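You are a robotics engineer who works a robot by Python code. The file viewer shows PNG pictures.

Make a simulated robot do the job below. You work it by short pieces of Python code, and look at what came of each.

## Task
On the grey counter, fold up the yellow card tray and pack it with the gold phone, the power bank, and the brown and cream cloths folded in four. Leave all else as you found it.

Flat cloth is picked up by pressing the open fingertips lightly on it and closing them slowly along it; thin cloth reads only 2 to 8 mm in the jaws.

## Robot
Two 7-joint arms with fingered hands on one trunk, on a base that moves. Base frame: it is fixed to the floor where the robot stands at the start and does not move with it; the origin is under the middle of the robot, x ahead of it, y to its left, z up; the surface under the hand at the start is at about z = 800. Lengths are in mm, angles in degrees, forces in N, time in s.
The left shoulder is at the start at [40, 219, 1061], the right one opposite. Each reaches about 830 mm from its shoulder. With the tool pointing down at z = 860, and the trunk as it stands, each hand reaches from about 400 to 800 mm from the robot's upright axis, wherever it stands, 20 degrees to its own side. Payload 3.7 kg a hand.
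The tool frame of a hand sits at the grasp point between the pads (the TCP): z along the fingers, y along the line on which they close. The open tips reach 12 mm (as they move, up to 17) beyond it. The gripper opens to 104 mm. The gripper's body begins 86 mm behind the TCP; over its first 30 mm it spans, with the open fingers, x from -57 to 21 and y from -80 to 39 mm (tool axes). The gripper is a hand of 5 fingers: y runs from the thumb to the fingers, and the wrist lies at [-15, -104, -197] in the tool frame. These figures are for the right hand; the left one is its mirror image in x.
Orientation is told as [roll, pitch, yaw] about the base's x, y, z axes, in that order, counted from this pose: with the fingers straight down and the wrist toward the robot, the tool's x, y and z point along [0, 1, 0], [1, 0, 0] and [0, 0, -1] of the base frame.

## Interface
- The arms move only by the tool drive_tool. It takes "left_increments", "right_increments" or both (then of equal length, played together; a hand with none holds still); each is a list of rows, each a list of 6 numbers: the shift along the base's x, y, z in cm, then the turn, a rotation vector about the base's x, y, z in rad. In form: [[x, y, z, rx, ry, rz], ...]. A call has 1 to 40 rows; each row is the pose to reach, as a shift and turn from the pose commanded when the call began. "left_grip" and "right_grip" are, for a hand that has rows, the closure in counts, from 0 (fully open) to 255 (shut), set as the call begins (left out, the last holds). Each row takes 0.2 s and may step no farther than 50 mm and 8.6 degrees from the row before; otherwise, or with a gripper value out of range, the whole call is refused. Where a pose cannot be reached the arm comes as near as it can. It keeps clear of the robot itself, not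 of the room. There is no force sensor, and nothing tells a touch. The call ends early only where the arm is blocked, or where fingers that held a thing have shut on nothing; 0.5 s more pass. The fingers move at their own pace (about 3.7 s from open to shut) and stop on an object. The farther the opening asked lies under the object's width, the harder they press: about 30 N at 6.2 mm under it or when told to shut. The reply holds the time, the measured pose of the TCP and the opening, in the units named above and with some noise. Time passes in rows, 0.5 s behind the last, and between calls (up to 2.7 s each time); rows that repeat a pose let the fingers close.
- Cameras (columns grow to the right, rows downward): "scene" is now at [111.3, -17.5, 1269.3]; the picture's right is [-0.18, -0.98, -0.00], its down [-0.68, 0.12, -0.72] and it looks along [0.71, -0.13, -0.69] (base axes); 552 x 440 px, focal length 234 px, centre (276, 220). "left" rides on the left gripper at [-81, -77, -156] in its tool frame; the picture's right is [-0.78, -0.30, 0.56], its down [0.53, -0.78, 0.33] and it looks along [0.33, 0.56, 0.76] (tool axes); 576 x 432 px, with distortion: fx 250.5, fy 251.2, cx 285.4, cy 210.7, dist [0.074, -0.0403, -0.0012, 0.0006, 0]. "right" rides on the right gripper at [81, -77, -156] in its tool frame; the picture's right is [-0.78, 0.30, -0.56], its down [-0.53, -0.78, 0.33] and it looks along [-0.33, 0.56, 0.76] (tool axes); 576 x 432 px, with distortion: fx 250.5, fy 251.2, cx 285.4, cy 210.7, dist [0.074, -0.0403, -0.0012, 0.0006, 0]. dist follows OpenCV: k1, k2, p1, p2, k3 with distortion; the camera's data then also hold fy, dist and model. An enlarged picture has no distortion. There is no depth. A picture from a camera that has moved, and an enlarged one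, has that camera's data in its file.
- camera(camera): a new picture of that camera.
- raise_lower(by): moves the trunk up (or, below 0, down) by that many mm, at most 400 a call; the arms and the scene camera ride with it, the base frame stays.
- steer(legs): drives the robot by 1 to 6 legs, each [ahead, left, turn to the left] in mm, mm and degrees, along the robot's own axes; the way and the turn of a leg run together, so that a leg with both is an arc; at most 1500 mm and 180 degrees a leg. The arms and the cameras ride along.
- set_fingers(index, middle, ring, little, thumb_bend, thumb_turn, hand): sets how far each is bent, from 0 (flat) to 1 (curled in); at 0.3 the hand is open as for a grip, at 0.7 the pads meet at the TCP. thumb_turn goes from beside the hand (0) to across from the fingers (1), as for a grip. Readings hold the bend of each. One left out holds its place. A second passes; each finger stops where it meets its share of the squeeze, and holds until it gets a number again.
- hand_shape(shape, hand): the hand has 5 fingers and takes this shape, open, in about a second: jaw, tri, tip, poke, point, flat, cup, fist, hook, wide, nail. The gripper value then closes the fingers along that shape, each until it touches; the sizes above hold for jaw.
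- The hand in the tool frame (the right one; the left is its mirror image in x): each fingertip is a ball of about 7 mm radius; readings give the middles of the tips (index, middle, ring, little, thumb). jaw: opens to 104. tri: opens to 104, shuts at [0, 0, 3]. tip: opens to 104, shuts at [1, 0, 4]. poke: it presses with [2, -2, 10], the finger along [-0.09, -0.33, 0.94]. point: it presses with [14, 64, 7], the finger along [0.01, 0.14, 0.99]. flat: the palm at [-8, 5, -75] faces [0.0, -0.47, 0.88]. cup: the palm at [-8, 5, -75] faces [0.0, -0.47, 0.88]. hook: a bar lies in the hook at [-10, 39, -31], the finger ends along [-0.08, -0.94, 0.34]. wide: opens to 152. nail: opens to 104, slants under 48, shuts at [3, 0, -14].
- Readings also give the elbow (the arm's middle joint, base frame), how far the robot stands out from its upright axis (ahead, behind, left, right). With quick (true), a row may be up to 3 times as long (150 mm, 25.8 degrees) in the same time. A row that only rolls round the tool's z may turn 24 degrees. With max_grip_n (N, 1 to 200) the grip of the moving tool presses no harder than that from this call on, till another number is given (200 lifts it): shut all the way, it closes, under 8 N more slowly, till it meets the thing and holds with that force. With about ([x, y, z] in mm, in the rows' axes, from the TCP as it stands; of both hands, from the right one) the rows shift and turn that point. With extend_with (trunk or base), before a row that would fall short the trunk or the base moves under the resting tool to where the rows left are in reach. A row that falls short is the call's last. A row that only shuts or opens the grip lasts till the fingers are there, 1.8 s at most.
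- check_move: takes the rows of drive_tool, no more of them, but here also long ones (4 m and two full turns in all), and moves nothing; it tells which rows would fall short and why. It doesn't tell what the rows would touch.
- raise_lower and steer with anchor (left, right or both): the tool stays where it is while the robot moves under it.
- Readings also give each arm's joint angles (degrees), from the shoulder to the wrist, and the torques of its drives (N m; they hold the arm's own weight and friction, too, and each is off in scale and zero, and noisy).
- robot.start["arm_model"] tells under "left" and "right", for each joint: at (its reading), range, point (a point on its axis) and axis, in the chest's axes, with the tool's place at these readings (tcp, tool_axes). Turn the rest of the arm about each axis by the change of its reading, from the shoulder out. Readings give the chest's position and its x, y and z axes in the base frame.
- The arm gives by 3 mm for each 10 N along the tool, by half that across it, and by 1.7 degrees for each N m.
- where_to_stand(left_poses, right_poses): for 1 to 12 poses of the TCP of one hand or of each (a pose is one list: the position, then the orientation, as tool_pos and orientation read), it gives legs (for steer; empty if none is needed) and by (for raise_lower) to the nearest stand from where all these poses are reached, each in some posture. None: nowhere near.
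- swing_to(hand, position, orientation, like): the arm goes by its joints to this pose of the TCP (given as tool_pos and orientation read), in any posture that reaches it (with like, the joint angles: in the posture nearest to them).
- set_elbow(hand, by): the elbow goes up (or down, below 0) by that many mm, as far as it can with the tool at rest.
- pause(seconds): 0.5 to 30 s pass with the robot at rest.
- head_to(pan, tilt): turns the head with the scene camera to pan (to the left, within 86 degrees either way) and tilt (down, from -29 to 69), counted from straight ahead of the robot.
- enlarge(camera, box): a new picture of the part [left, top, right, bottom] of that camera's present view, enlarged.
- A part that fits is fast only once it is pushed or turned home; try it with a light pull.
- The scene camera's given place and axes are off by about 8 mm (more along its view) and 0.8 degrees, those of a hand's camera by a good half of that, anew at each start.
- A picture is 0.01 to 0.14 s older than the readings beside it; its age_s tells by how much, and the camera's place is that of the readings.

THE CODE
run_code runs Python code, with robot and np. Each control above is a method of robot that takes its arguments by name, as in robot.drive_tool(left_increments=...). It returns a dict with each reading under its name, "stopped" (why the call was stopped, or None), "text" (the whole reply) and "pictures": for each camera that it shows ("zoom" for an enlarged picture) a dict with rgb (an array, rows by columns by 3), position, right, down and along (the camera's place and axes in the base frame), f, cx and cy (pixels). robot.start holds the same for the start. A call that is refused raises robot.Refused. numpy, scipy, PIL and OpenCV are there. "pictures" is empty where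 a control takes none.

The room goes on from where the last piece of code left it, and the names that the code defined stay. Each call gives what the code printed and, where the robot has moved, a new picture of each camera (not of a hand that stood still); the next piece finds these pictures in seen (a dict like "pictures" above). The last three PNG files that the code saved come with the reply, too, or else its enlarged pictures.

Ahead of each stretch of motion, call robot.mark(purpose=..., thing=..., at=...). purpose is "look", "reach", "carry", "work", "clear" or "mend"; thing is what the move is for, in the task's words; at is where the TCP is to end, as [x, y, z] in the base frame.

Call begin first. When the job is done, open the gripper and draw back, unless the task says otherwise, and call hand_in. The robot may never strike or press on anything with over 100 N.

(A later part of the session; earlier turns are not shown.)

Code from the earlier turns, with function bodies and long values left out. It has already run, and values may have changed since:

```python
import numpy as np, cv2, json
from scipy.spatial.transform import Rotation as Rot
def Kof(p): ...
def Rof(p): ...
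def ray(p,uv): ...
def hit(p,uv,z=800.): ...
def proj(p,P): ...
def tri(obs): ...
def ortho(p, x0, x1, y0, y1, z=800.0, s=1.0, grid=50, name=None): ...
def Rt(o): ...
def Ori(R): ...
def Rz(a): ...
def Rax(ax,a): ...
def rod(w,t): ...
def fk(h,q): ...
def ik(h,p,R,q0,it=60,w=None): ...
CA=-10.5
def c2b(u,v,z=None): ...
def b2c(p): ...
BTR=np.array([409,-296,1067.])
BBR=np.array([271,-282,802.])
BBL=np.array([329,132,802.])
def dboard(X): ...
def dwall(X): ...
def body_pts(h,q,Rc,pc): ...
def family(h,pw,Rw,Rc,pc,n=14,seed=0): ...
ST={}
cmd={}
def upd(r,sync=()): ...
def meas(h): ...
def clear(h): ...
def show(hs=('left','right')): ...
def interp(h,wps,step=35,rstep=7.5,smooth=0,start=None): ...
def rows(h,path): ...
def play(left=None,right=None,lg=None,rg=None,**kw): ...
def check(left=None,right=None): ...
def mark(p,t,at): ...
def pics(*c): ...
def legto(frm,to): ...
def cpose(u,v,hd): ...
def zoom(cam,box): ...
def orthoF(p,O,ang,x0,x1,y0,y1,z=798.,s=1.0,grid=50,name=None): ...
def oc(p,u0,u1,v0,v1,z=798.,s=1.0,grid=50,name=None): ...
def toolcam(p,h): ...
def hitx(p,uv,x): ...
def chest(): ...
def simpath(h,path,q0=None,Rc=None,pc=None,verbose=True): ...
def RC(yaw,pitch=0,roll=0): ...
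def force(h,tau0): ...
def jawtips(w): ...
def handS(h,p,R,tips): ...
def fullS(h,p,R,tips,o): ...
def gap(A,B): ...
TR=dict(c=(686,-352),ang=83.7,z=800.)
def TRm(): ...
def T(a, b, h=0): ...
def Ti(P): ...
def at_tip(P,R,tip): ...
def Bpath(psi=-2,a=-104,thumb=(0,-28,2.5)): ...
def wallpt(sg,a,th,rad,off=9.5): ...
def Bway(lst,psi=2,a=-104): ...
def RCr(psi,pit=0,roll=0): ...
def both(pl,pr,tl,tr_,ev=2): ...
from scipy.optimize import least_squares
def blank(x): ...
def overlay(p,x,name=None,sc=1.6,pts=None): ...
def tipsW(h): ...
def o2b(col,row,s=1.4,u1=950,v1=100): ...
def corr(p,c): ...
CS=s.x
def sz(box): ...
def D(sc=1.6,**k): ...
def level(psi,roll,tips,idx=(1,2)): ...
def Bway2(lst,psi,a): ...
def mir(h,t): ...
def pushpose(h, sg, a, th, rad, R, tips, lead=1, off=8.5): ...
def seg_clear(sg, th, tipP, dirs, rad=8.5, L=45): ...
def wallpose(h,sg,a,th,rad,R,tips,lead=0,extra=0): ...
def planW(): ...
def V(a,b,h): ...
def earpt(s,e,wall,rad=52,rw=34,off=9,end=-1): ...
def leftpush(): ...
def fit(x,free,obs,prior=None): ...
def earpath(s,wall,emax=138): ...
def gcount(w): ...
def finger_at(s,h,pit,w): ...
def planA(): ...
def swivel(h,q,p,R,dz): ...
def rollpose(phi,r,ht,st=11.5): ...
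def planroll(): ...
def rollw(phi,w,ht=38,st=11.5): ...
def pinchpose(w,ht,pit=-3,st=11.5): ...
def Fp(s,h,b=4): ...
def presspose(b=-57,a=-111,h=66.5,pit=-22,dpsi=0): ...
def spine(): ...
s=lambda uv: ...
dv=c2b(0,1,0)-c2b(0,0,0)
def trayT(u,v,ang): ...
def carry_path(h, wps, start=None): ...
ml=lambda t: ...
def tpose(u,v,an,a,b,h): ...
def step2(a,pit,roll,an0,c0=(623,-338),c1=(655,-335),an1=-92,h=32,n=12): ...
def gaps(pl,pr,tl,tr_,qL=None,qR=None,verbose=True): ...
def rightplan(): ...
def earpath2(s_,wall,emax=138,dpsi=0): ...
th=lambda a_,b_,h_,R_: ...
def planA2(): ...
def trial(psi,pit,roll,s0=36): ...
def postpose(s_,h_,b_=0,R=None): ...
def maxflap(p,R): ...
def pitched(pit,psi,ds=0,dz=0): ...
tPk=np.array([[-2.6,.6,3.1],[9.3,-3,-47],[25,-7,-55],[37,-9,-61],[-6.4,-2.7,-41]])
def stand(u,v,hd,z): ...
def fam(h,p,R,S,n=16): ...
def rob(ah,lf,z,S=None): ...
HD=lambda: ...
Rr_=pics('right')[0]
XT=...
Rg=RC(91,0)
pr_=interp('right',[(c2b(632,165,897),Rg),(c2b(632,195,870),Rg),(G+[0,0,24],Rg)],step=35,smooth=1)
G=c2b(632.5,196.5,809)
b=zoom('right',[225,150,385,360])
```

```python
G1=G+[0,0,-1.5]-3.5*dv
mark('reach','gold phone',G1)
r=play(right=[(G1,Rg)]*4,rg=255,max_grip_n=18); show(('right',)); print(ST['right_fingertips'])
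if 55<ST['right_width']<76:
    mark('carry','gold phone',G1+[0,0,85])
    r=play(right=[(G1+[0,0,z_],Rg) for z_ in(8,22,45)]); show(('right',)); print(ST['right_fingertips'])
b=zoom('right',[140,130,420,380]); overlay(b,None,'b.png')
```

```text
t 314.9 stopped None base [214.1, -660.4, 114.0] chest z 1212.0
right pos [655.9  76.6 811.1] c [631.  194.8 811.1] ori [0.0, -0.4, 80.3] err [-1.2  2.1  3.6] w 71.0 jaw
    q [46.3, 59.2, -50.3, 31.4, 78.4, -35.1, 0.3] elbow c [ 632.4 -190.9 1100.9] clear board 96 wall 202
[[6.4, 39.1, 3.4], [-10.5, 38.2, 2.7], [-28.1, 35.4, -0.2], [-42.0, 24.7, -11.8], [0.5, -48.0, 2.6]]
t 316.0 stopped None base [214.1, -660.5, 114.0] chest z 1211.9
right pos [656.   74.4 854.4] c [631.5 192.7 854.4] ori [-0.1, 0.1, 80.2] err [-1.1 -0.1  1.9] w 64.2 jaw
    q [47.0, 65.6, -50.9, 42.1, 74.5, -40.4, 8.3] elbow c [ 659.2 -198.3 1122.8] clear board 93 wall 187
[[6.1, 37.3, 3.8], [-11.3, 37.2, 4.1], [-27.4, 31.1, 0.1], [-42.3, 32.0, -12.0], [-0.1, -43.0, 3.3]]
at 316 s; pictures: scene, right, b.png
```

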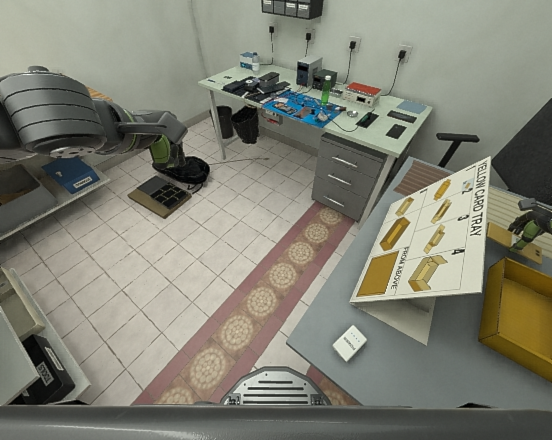

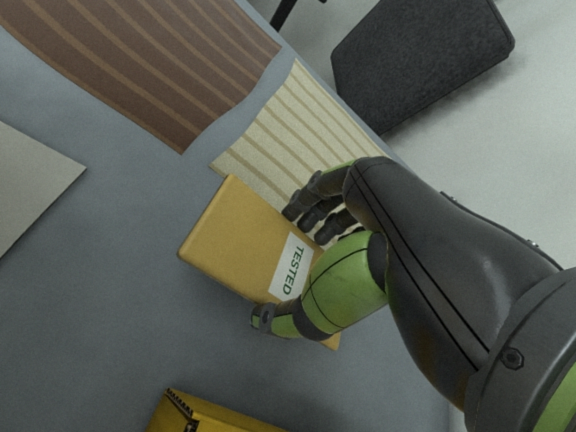

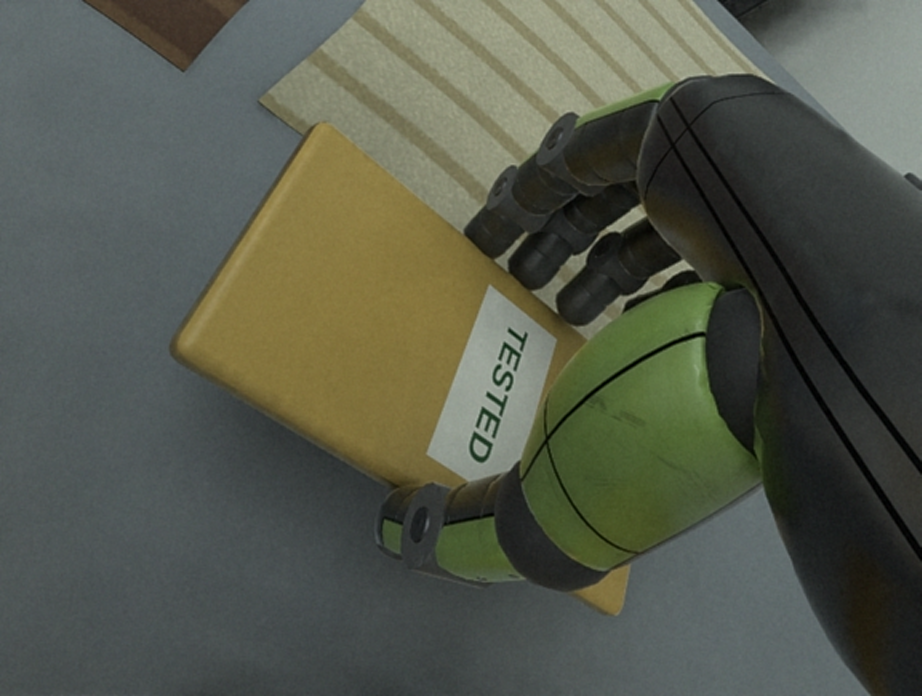

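```python
def inhand(h,p):
    P_,R_=meas(h); return R_.T@(p-P_)
# phone model (top face), from the earlier measurement: x along u, y along v
M=np.array([[-74.5,34,0],[-74.5,-34,0],[74.5,-34,0],[-9.3,26,0],[-9.3,-25.5,0],[20.6,26,0]])
def fitrigid(p,M,uvs,x0):
    def res(x):
        R_=Rz(CA)@Rot.from_euler('zxy',x[3:],degrees=True).as_matrix(); return (proj(p,M@R_.T+c2b(*x[:3]))-np.array([s(u) for u in uvs])).ravel()
    o=least_squares(res,x0); return o.x.round(1),np.abs(o.fun).max().round(1)
print(fitrigid(b,M,[(318,119),(168,348),(622,610),(489,285),(427,453),(556,338)],[637,190,852,0,0,0]),b2c(meas('right')[0]))
TR.update(c=(687.8,-22.5),ang=89.5,z=799.)
Rg2=RC(90,0); PUT=T(50,-5,12)
pr_=interp('right',[(c2b(640,175,898),Rg),(PUT+[0,0,88],Rg2)],step=30,smooth=1); simpath('right',pr_+[(PUT,Rg2)]); check(right=pr_+[(PUT,Rg2)])
mark('carry','gold phone',PUT)
r=play(right=pr_); show(('right',))
b=zoom('right',[110,110,420,400]); overlay(b,XT,'b.png')
```

```text
(array([637.9, 191. , 848.1,   0. ,   1.3,   6.6]), np.float64(3.1)) [631.5 192.7 854.4]
right end q [ 29.7  94.7 -77.6  85.6  42.2 -14.9  75. ] elbow c [ 753.4 -272.4 1220.1] min board 89 wall 86 err 0.0
right every row is in reach
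right fingertips at the last pose, as now bent (base frame): [[676.0, -60.0, 808.0], [693.0, -63.0, 808.0], [709.0, -71.0, 812.0], [723.0, -74.0, 824.0], [668.0, -140.0, 809.0]]
t 318.0 stopped None base [214.1, -660.5, 114.0] chest z 1211.7
right pos [675.5 -97.9 900.9] c [682.   26.8 900.9] ori [0.0, -0.2, 79.7] err [-1.3 -0.5  1.9] w 64.1 jaw
    q [32.0, 106.2, -70.8, 95.3, 64.9, -21.0, 53.8] elbow c [ 764.2 -304.  1275.8] clear board 121 wall 81
at 318 s; pictures: scene, right, b.png
```

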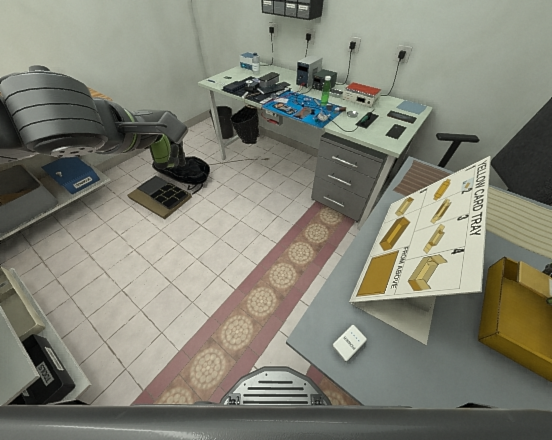

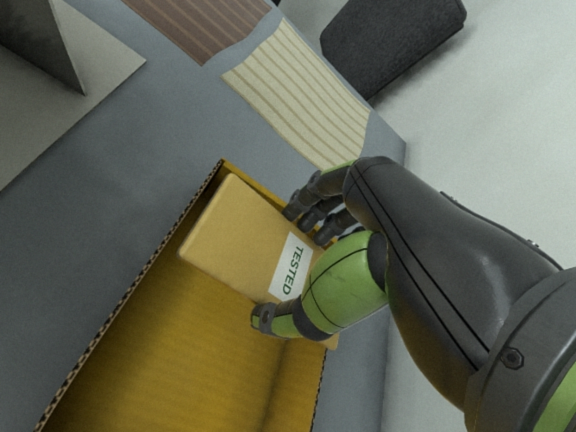

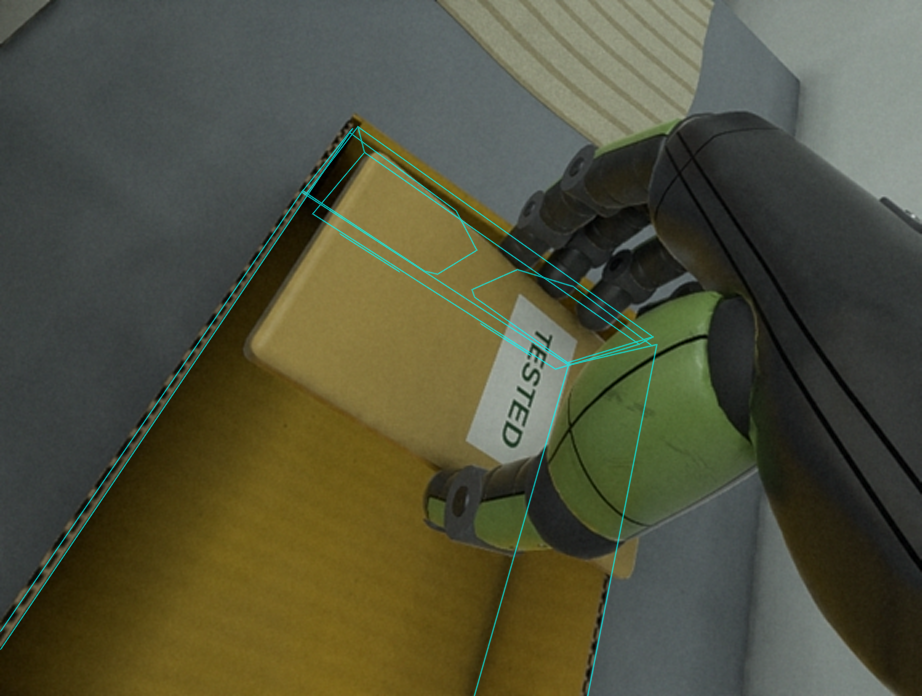

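```python
PUT=T(36,-7.5,0); PUT[2]=812
pr_=[(PUT+[0,0,z_],Rg2) for z_ in(72,50,30,16,7,1)]
mark('carry','gold phone',PUT)
r=play(right=pr_); show(('right',)); print(ST['right_fingertips'])
b=zoom('right',[60,60,440,420]); overlay(b,dict(XT,u=685.5),'b.png')
```

```text
t 319.7 stopped None base [214.1, -660.5, 114.0] chest z 1211.9
right pos [ 669.8 -110.6  821.5] c [678.7  13.3 821.5] ori [-0.1, -0.8, 79.7] err [-1.9  0.1  8.5] w 61.1 jaw
    q [38.5, 97.6, -86.2, 90.9, 34.5, -16.6, 82.0] elbow c [ 759.4 -284.3 1230. ] clear board 143 wall 87
[[4.9, 32.0, 4.2], [-10.9, 34.2, 3.2], [-27.4, 29.2, -0.5], [-42.3, 32.0, -12.0], [-0.6, -40.8, 4.0]]
at 320 s; pictures: scene, right, b.png
```

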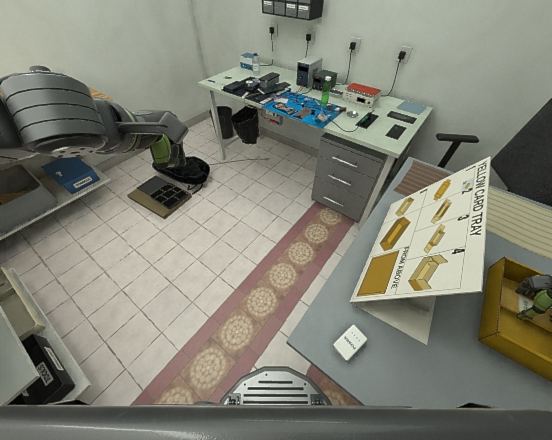

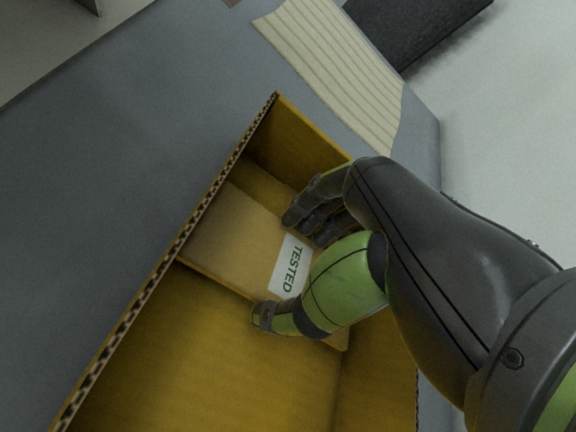

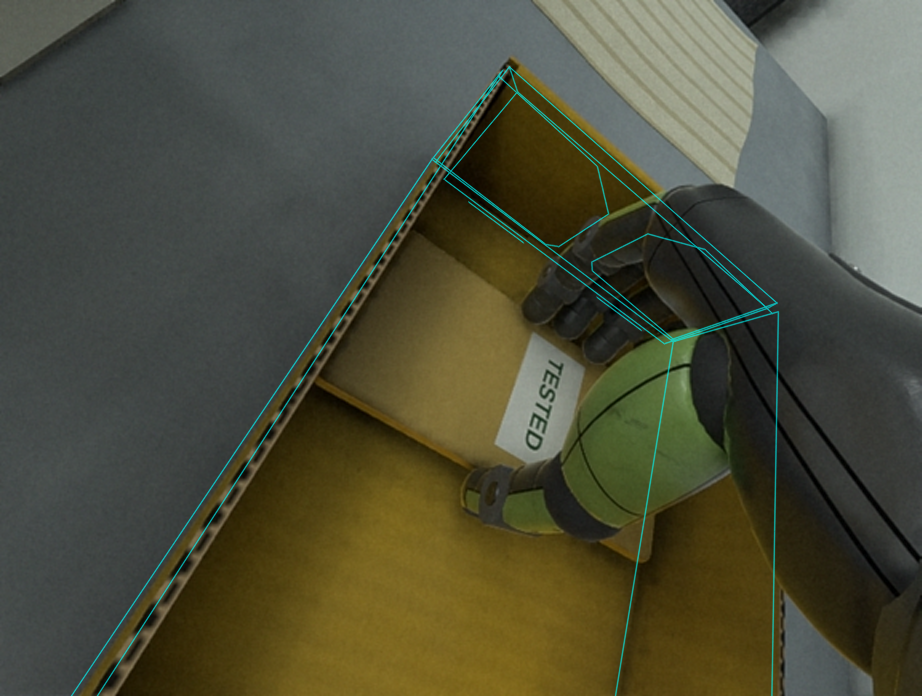

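```python
p=PUT.copy(); p[2]=820
p2=p+[0,0,20]
pr_=[(p,Rg2),(p,Rg2),(p+[0,0,5],Rg2),(p2,Rg2)]+[(p2+d_*dv,Rg2) for d_ in(8,20,35,50,62,68)]+[(p2+60*dv+[0,0,20],Rg2),(p2+40*dv+[0,0,55],Rg2),(c2b(660,20,912),Rg2)]
simpath('right',pr_); check(right=pr_)
mark('clear','gold phone',pr_[-1][0])
r=play(right=pr_,rg=gcount(76)); show(('right',))
b=pics('right')[0]; overlay(b,dict(XT,u=689,v=42),'b.png')
```

```text
right end q [ 35.7 106.  -70.7  98.9  61.9 -26.2  56.9] elbow c [ 766.6 -309.6 1273.7] min board 98 wall 80 err 0.0
right every row is in reach
right fingertips at the last pose, as now bent (base frame): [[652.0, -68.0, 909.0], [668.0, -69.0, 910.0], [683.0, -77.0, 913.0], [698.0, -77.0, 925.0], [644.0, -141.0, 909.0]]
t 322.9 stopped None base [214.1, -660.5, 114.0] chest z 1211.8
right pos [ 651.2 -100.1  913.3] c [658.5  20.2 913.3] ori [-0.1, -0.1, 79.7] err [-1.4  0.5  1.3] w 73.0 jaw
    q [36.0, 107.1, -70.8, 100.5, 60.7, -26.5, 58.2] elbow c [ 767.3 -310.5 1276.9] clear board 97 wall 78
at 323 s; pictures: scene, right, b.png
```

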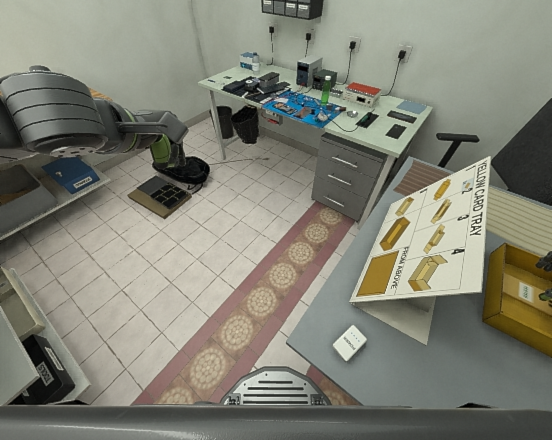

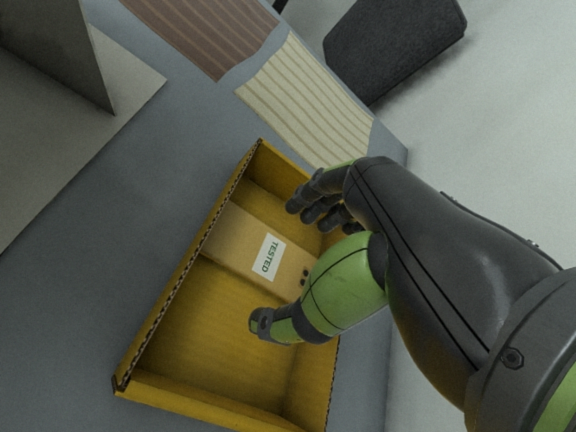

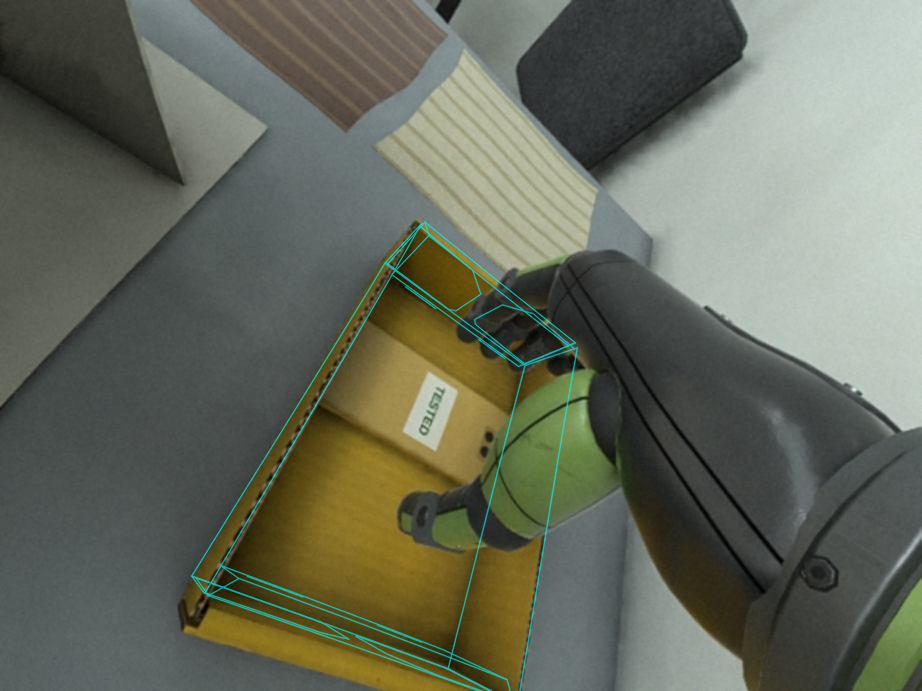

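```python
cb1=sz([322,315,378,370]); overlay(cb1,None,'a.png')
mark('reach','power bank',c2b(355,-320,813))
r=upd(robot.steer(legs=[[0,0,-47]],anchor='right'),('left','right')); show()
S=corr(pics('scene')[0],CS); uv=proj(S,np.array([c2b(355,-320,810)]))[0]
cb2=sz([uv[0]-28,uv[1]-28,uv[0]+28,uv[1]+28]); overlay(cb2,None,'b.png')
```

```text
t 329.8 stopped None base [220.5, -660.3, 67.5] chest z 1211.6
left pos [ 224.2 -151.1 1140.1] c [ 248.  -107.7 1140.1] ori [-0.2, -14.9, 62.6] err [0. 0. 0.] w 0.0 poke
    q [113.9, 59.9, -96.2, 130.0, 59.9, -72.8, 71.4] elbow c [ -96.6 -311.8 1281. ] clear board 234 wall 584
right pos [646.8 -97.3 913.8] c [653.7  22.2 913.8] ori [-0.1, 0.1, 79.8] err [0. 0. 0.] w 73.0 jaw
    q [67.0, 24.9, -61.9, 58.2, 52.3, -57.7, 17.7] elbow c [ 729.1 -372.4 1105.1] clear board 91 wall 120
at 330 s; pictures: scene, right, left, a.png, b.png
```

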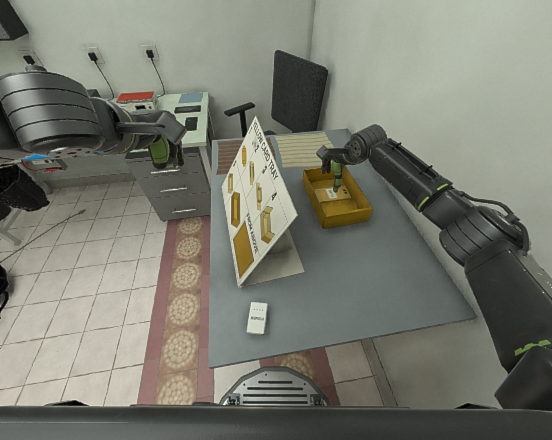

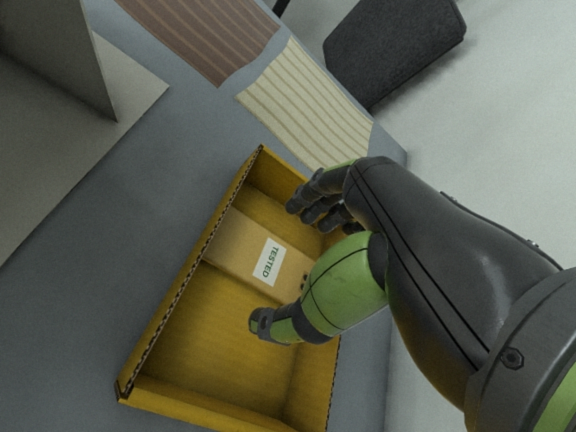

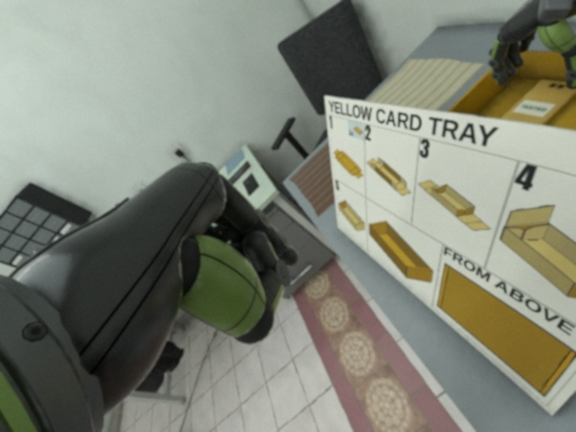

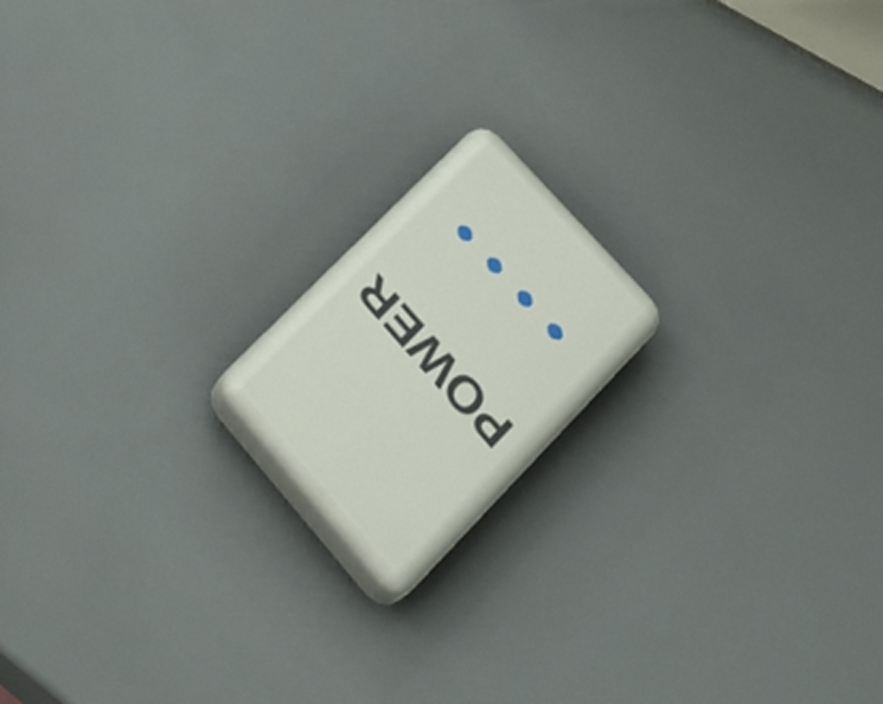

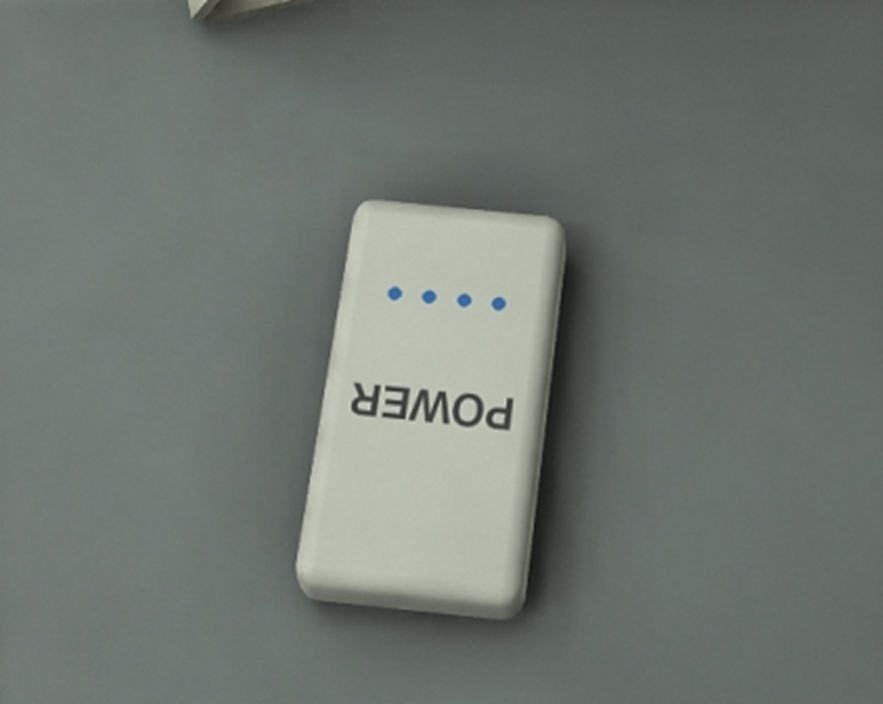

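```python
C=np.array([b2c(hit(cb2,s(uv),812)).ravel() for uv in[(357,197),(569,215),(524,612),(295,588)]]); print(C.round(1),C.mean(0),np.linalg.norm(C-np.roll(C,1,0),axis=1))
e=(C[0]+C[1]-C[2]-C[3]); print('long dir',np.degrees(np.arctan2(e[1],e[0])))
C1=np.array([b2c(hit(cb1,s(uv),812)).ravel() for uv in[(482,121),(666,315),(390,606),(206,398)]]); print(C1.mean(0))
BK=C.mean(0); psB=np.degrees(np.arctan2(e[1],e[0]))+90; RBk=RC(psB,0)
GB=c2b(BK[0],BK[1],812)+RBk@[5,0,0]
wp=[(c2b(610,-130,912),RC(105,0)),(c2b(545,-275,905),RC(135,0)),(c2b(440,-320,885),RC(psB-5,0)),(GB+[0,0,45],RBk)]
pr_=interp('right',wp,step=40,smooth=2)
for dz in(0,-30,-60,-90):
    q=swivel('right',ST['right_joint angles'],*cmd['right'],dz) if dz else np.array(ST['right_joint angles']); print(dz,end=' '); o=simpath('right',pr_+[(GB,RBk)],q0=q)
print(len(pr_))
```

```text
[[ 342.7 -284.4  812. ]
 [ 384.8 -297.   812. ]
 [ 362.6 -369.2  812. ]
 [ 320.8 -356.2  812. ]] [ 352.7 -326.7  812. ] [75.1 43.9 75.6 43.7]
long dir 72.98237518212152
[ 353.7 -324.   812. ]
0 right end q [ 42.4  29.  -81.8 117.7  46.9 -57.   -1.4] elbow c [ 729.4 -452.8 1002.6] min board 46 wall 8 err 0.0
-30 right end q [ 28.9  25.6 -66.9 117.7  44.8 -66.7 -12. ] elbow c [ 704.1 -495.3  959. ] min board 46 wall 34 err 0.0
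-60 right end q [ 12.7  16.  -48.7 117.7  39.  -79.6 -26.9] elbow c [ 643.7 -551.8  914.1] min board 46 wall 116 err 0.0
-90 right end q [ -0.8   0.2 -32.3 117.7  28.5 -92.1 -45.4] elbow c [ 548.5 -601.6  895. ] min board 46 wall 185 err 0.0
15
at 330 s; pictures: none, as the robot has not moved
```

```python
mark('reach','power bank',GB)
r=upd(robot.set_elbow(hand='right',by=-55)); show(('right',))
o=simpath('right',pr_); check(right=pr_+[(GB,RBk)])
if min(np.min(dwall(x[1])-x[2]) for x in o)>60:
    r=play(right=pr_,rg=gcount(64)); show(('right',))
b=zoom('right',[130,120,420,390]); overlay(b,None,'b.png',pts=np.array([c2b(*x) for x in C]))
```

```text
t 331.1 stopped None base [220.5, -660.2, 67.5] chest z 1211.3
right pos [646.6 -97.4 913.7] c [653.5  22.1 913.7] ori [-0.1, 0.1, 79.9] err [-0.2 -0.1 -0.1] w 73.0 jaw
    q [55.8, 14.6, -29.7, 58.2, 30.9, -68.3, 4.2] elbow c [ 680.2 -372.4 1052. ] clear board 91 wall 168
right end q [ 21.5  18.7 -52.9 123.2  43.7 -82.5 -16.9] elbow c [ 665.2 -513.1  932.5] min board 46 wall 82 err 0.0
right every row is in reach
right fingertips at the last pose, as now bent (base frame): [[243.0, -376.0, 807.0], [251.0, -361.0, 807.0], [259.0, -346.0, 811.0], [264.0, -332.0, 825.0], [327.0, -413.0, 808.0]]
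t 334.6 stopped None base [220.5, -660.2, 67.5] chest z 1211.2
right pos [ 284.4 -389.9  857.2] c [ 350.7 -331.5  857.2] ori [0.0, 0.3, 152.3] err [-0.5  0.   0.2] w 61.7 jaw
    q [21.7, 18.4, -53.0, 123.4, 43.4, -83.1, -16.3] elbow c [ 664.8 -513.3  932. ] clear board 52 wall 184
at 335 s; pictures: scene, right, b.png
```

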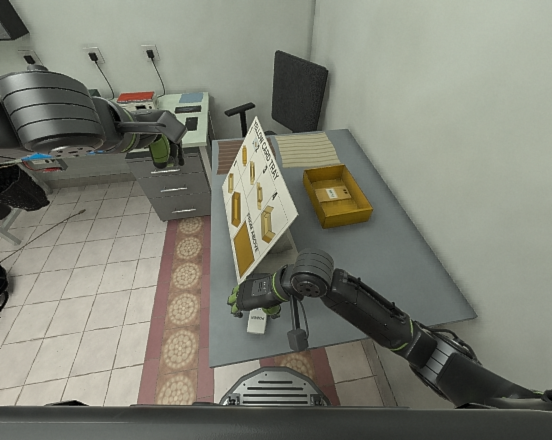

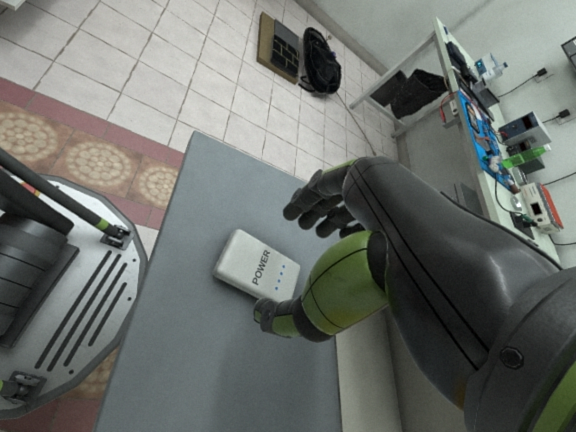

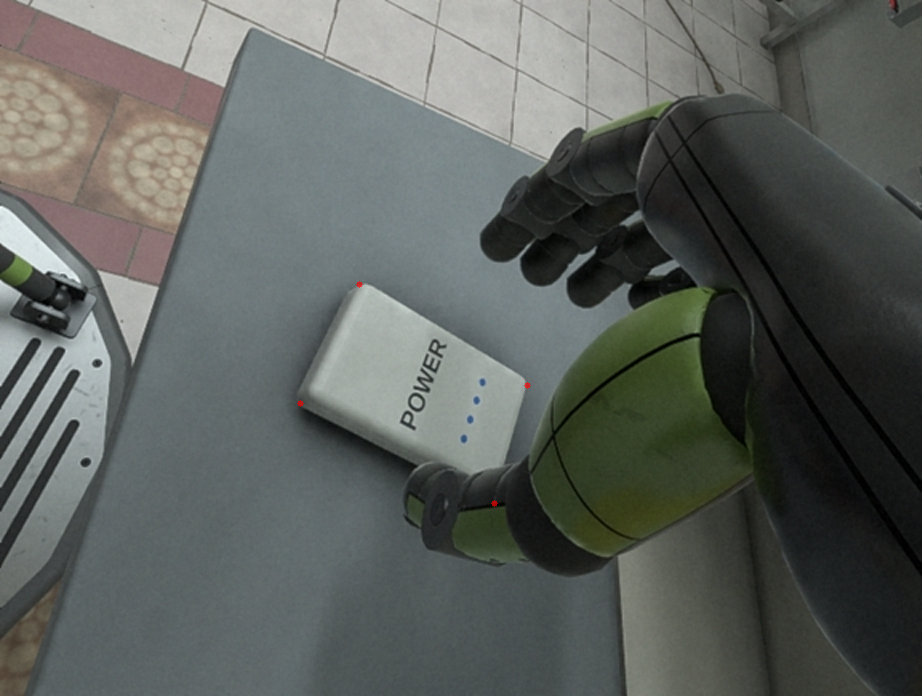

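```python
c=sz([290,150,390,240]); overlay(c,dict(XT,u=687,v=32),'c.png')
GB=GB+[0,0,1]
mark('reach','power bank',GB)
r=play(right=[(GB+[0,0,z_],RBk) for z_ in(24,8,0)]); show(('right',))
r=play(right=[(GB,RBk)],rg=255,max_grip_n=18); show(('right',)); print(ST['right_fingertips'])
b=zoom('right',[130,120,420,390]); overlay(b,None,'b.png')
```

```text
t 336.4 stopped None base [220.5, -660.2, 67.5] chest z 1211.4
right pos [ 286.6 -391.1  812.6] c [ 353.1 -332.3  812.6] ori [0.1, 0.1, 152.3] err [ 1.7 -1.2 -0.4] w 61.7 jaw
    q [17.5, 19.8, -54.0, 118.1, 41.2, -76.0, -21.7] elbow c [ 668.  -536.2  925.9] clear board 50 wall 181
t 338.2 stopped None base [220.5, -660.2, 67.5] chest z 1211.4
right pos [ 286.2 -391.   812.6] c [ 352.7 -332.3  812.6] ori [0.1, 0.1, 152.3] err [ 1.3 -1.1 -0.4] w 37.9 jaw
    q [17.5, 19.8, -54.0, 118.1, 41.2, -75.9, -21.7] elbow c [ 668.  -536.2  925.9] clear board 49 wall 181
[[5.9, 25.7, 4.3], [-10.8, 26.1, 3.3], [-27.2, 25.5, 0.5], [-41.8, 22.6, -12.4], [0.4, -27.6, 3.7]]
at 338 s; pictures: scene, right, c.png, b.png
```

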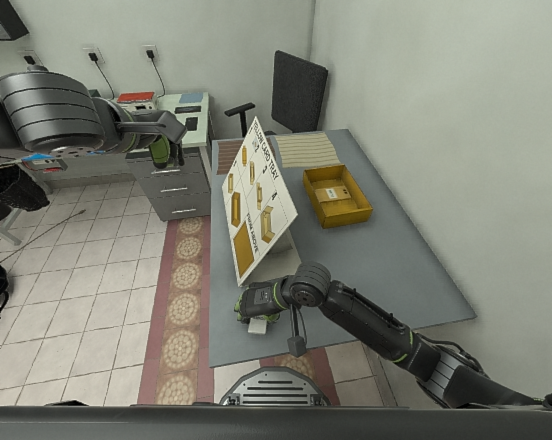

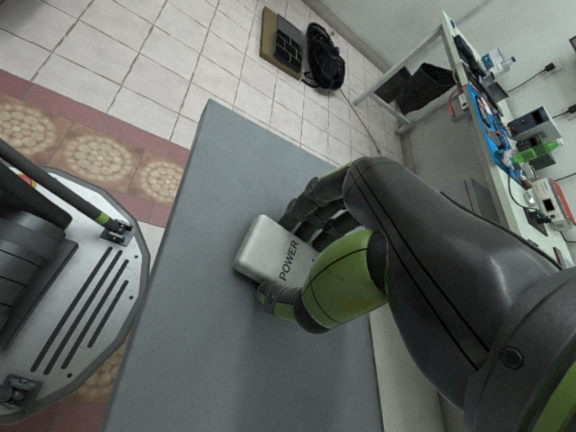

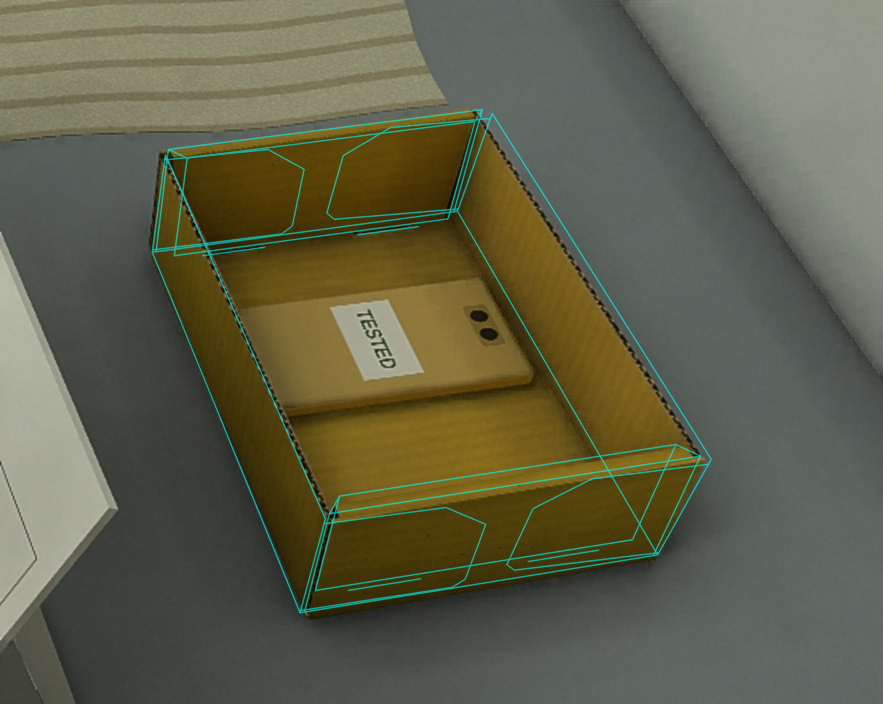

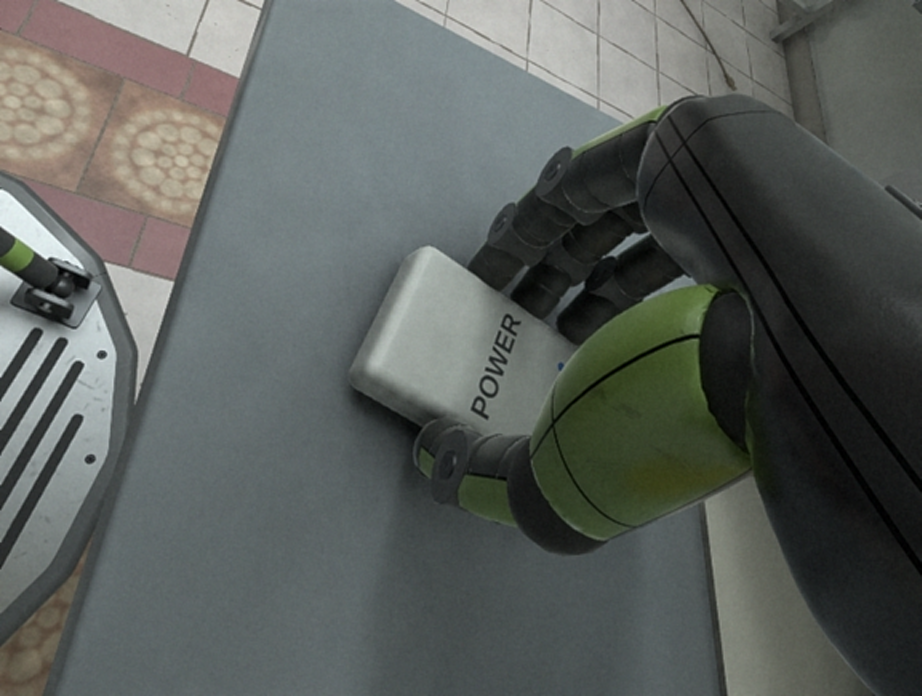

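```python
TR.update(c=(686.5,30),ang=89.5,z=799.); Rg2=RC(90,0)
PUT=T(-42,-5,0); PUT[2]=815
wp=[(GB+[0,0,40],RBk),(c2b(440,-320,885),RC(psB-5,0)),(c2b(545,-275,900),RC(135,0)),(c2b(625,-130,903),RC(105,0)),(PUT+[0,0,85],Rg2),(PUT+[0,0,60],Rg2)]
pr_=interp('right',wp,step=40,smooth=1)
o=simpath('right',pr_+[(PUT,Rg2)]); check(right=pr_+[(PUT,Rg2)]); print(np.round([Ti(x[0]) for x in pr_[-6:]]))
mark('carry','power bank',PUT)
r=play(right=pr_); show(('right',))
b=pics('right')[0]; overlay(b,dict(XT,u=686.5,v=30),'b.png')
```

```text
right end q [ 45.3  17.  -27.6  55.9  31.2 -56.8  -0.4] elbow c [ 684.4 -409.6 1010. ] min board 46 wall 82 err 0.0
right every row is in reach
right fingertips at the last pose, as now bent (base frame): [[667.0, -111.0, 810.0], [684.0, -114.0, 811.0], [701.0, -117.0, 814.0], [714.0, -122.0, 826.0], [662.0, -165.0, 811.0]]
[[-160.  -61.  104.]
 [-131.  -46.  103.]
 [-101.  -33.  102.]
 [ -72.  -19.  102.]
 [ -49.   -8.   95.]
 [ -42.   -5.   76.]]
t 342.4 stopped None base [220.5, -660.3, 67.5] chest z 1211.0
right pos [ 669.6 -137.1  874.3] c [683.4 -12.8 874.3] ori [0.0, -0.1, 79.6] err [ 2.1 -1.2 -0.7] w 37.1 jaw
    q [47.5, 20.0, -27.6, 65.5, 32.2, -66.3, 3.1] elbow c [ 702.4 -408.8 1021. ] clear board 124 wall 145
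at 342 s; pictures: scene, right, b.png
```

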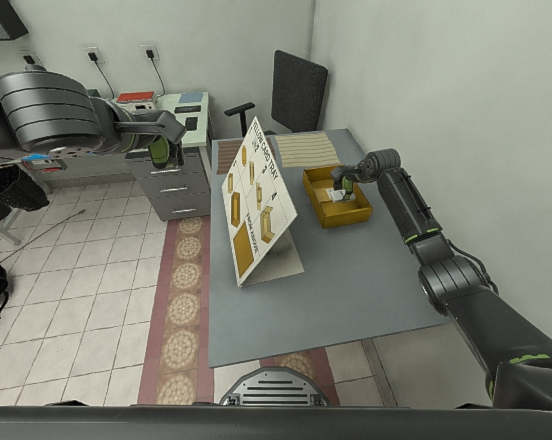

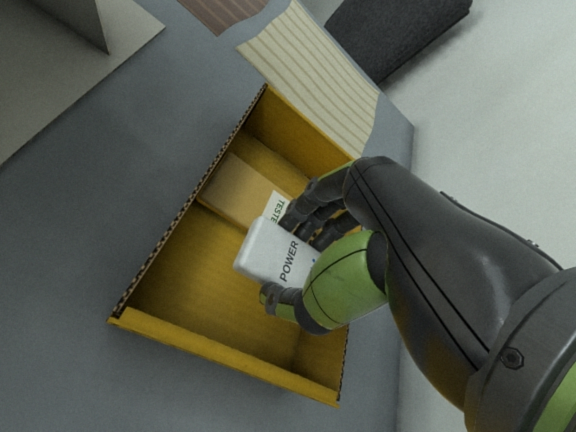

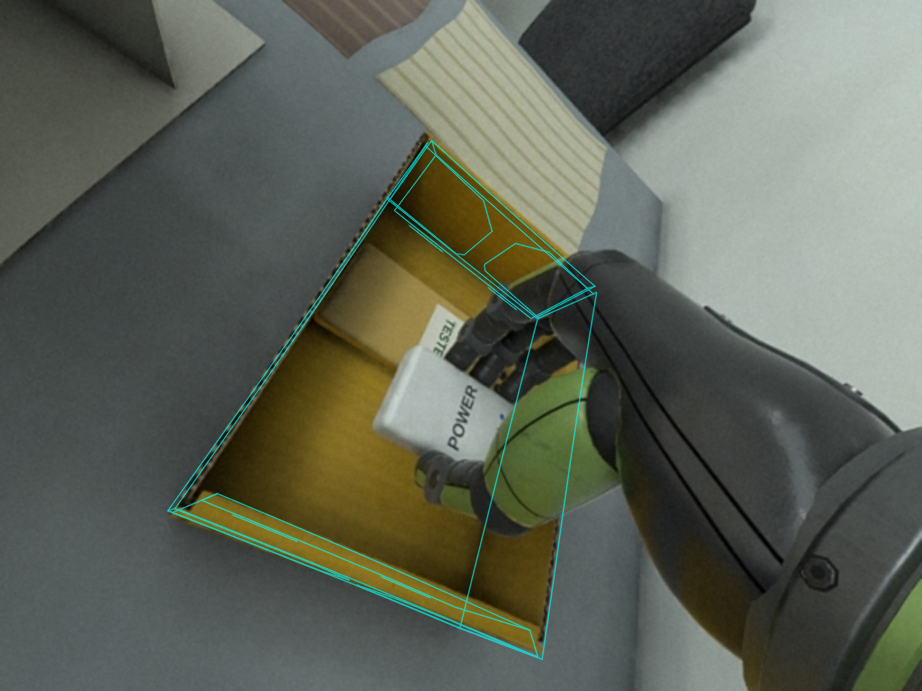

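```python
PUT=T(-43,-6,0); PUT[2]=814
mark('carry','power bank',PUT)
r=play(right=[(PUT+[0,0,z_],Rg2) for z_ in(38,18,6,0)]); show(('right',))
pm=meas('right')[0]
CR=(rob(470,-170,1140),RC(HD()+8,-15)); print(b2c(CR[0]))
pr_=[(PUT+[0,0,1],Rg2)]*2+interp('right',[(PUT+[0,0,25],Rg2),(PUT+[0,0,110],Rg2),(c2b(650,-80,1060),RC(88,-8)),CR],step=42,smooth=1,start=(PUT,Rg2))
o=simpath('right',pr_); check(right=pr_)
gaps([cmd['left']],pr_,tPk,jawtips(52),verbose=False)
```

```text
t 343.7 stopped None base [220.5, -660.3, 67.5] chest z 1211.1
right pos [ 667.8 -137.4  815. ] c [681.7 -13.4 815. ] ori [-0.1, -0.1, 79.6] err [ 1.4 -0.7  1. ] w 37.1 jaw
    q [44.6, 17.9, -28.2, 58.2, 31.3, -57.3, 0.6] elbow c [ 690.2 -414.3 1007. ] clear board 146 wall 154
[ 601.1 -184.7 1140. ]
right end q [  52.9   27.9  -19.7  129.3   35.7 -113.    33.6] elbow c [ 743.7 -414.  1056.1] min board 114 wall 103 err 0.1
right every row is in reach
right fingertips at the last pose, as now bent (base frame): [[559.0, -267.0, 1142.0], [574.0, -270.0, 1143.0], [592.0, -275.0, 1146.0], [604.0, -285.0, 1156.0], [552.0, -318.0, 1129.0]]
gaps [322, 322, 322, 318, 307, 294, 279, 264, 243, 220, 198, 180, 165, 156]
at 344 s; pictures: scene, right
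```

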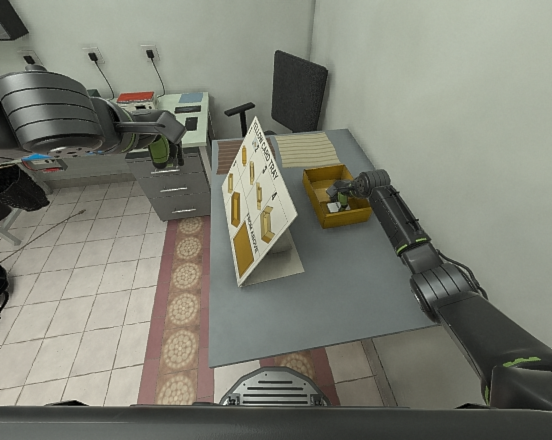

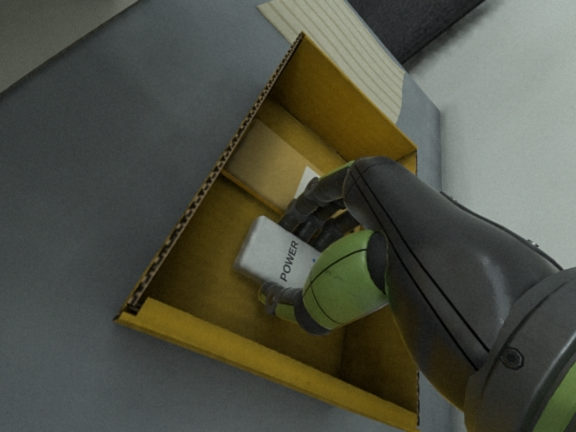

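```python
CR=(rob(490,-170,1145),RC(HD()+8,-24))
pr_=[(PUT+[0,0,1],Rg2)]*2+interp('right',[(PUT+[0,0,25],Rg2),(PUT+[0,0,110],Rg2),(c2b(650,-80,1060),RC(88,-12)),CR],step=42,smooth=1,start=(PUT,Rg2))
o=simpath('right',pr_)
mark('clear','power bank',CR[0])
r=play(right=pr_,rg=gcount(52)); show(); print(ST['stands out'])
c=sz([270,110,390,240]); overlay(c,None,'c.png')
```

```text
right end q [  48.    28.4  -18.7  131.3   28.8 -103.3   31.1] elbow c [ 743.3 -429.5 1037.6] min board 113 wall 103 err 0.0
t 347.0 stopped None base [220.5, -660.3, 67.5] chest z 1211.1
left pos [ 224.1 -151.1 1140.4] c [ 247.9 -107.7 1140.4] ori [-0.2, -15.0, 62.6] err [-0.1  0.   0.3] w 0.0 poke
    q [113.8, 59.9, -96.2, 129.7, 60.0, -72.7, 71.3] elbow c [ -97.  -310.9 1281. ] clear board 234 wall 585
right pos [ 566.6 -274.5 1144.1] c [ 607.1 -166.6 1144.1] ori [0.0, -24.0, 75.3] err [ 1.5 -1.8 -0.9] w 51.1 jaw
    q [47.8, 28.0, -18.0, 131.9, 28.5, -104.1, 30.8] elbow c [ 742.7 -429.9 1035.9] clear board 174 wall 105
[540.0, 310.0, 550.0, 430.0]
at 347 s; pictures: scene, right, c.png
```

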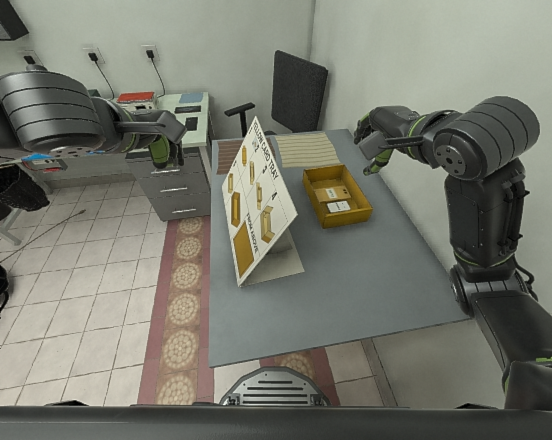

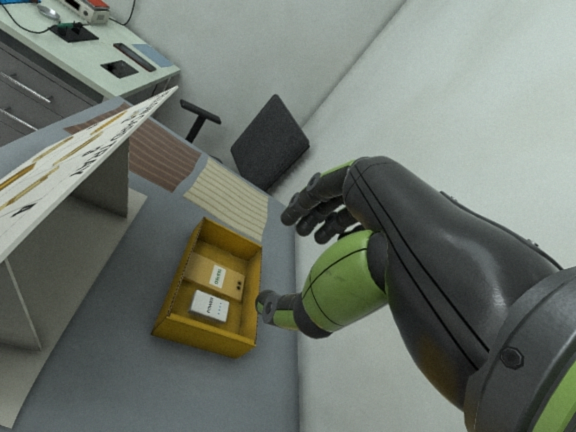

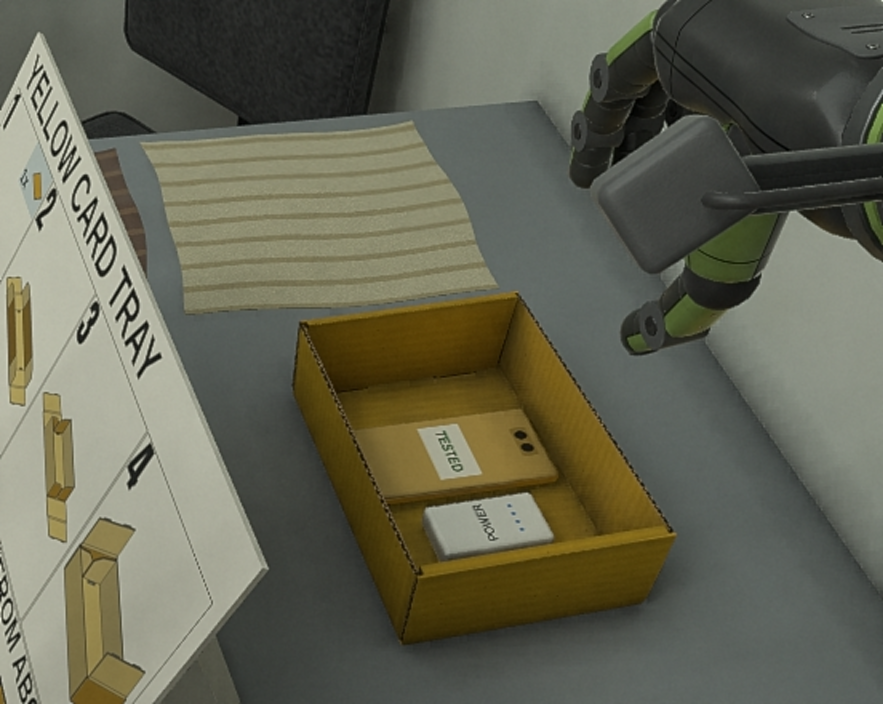

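```python
c=sz([90,80,260,240]); overlay(c,None,'c.png'); L=pics('left')[0]; overlay(L,None,'a.png')
print(BBL,BBR,BTR,b2c(BBL),b2c(BBR),b2c(BTR))
```

```text
[329. 132. 802.] [ 271. -282.  802.] [ 409. -296. 1067.] [299.4 189.7 802. ] [ 317.9 -227.9  802. ] [ 456.1 -216.5 1067. ]
at 347 s; pictures: c.png, a.png
```

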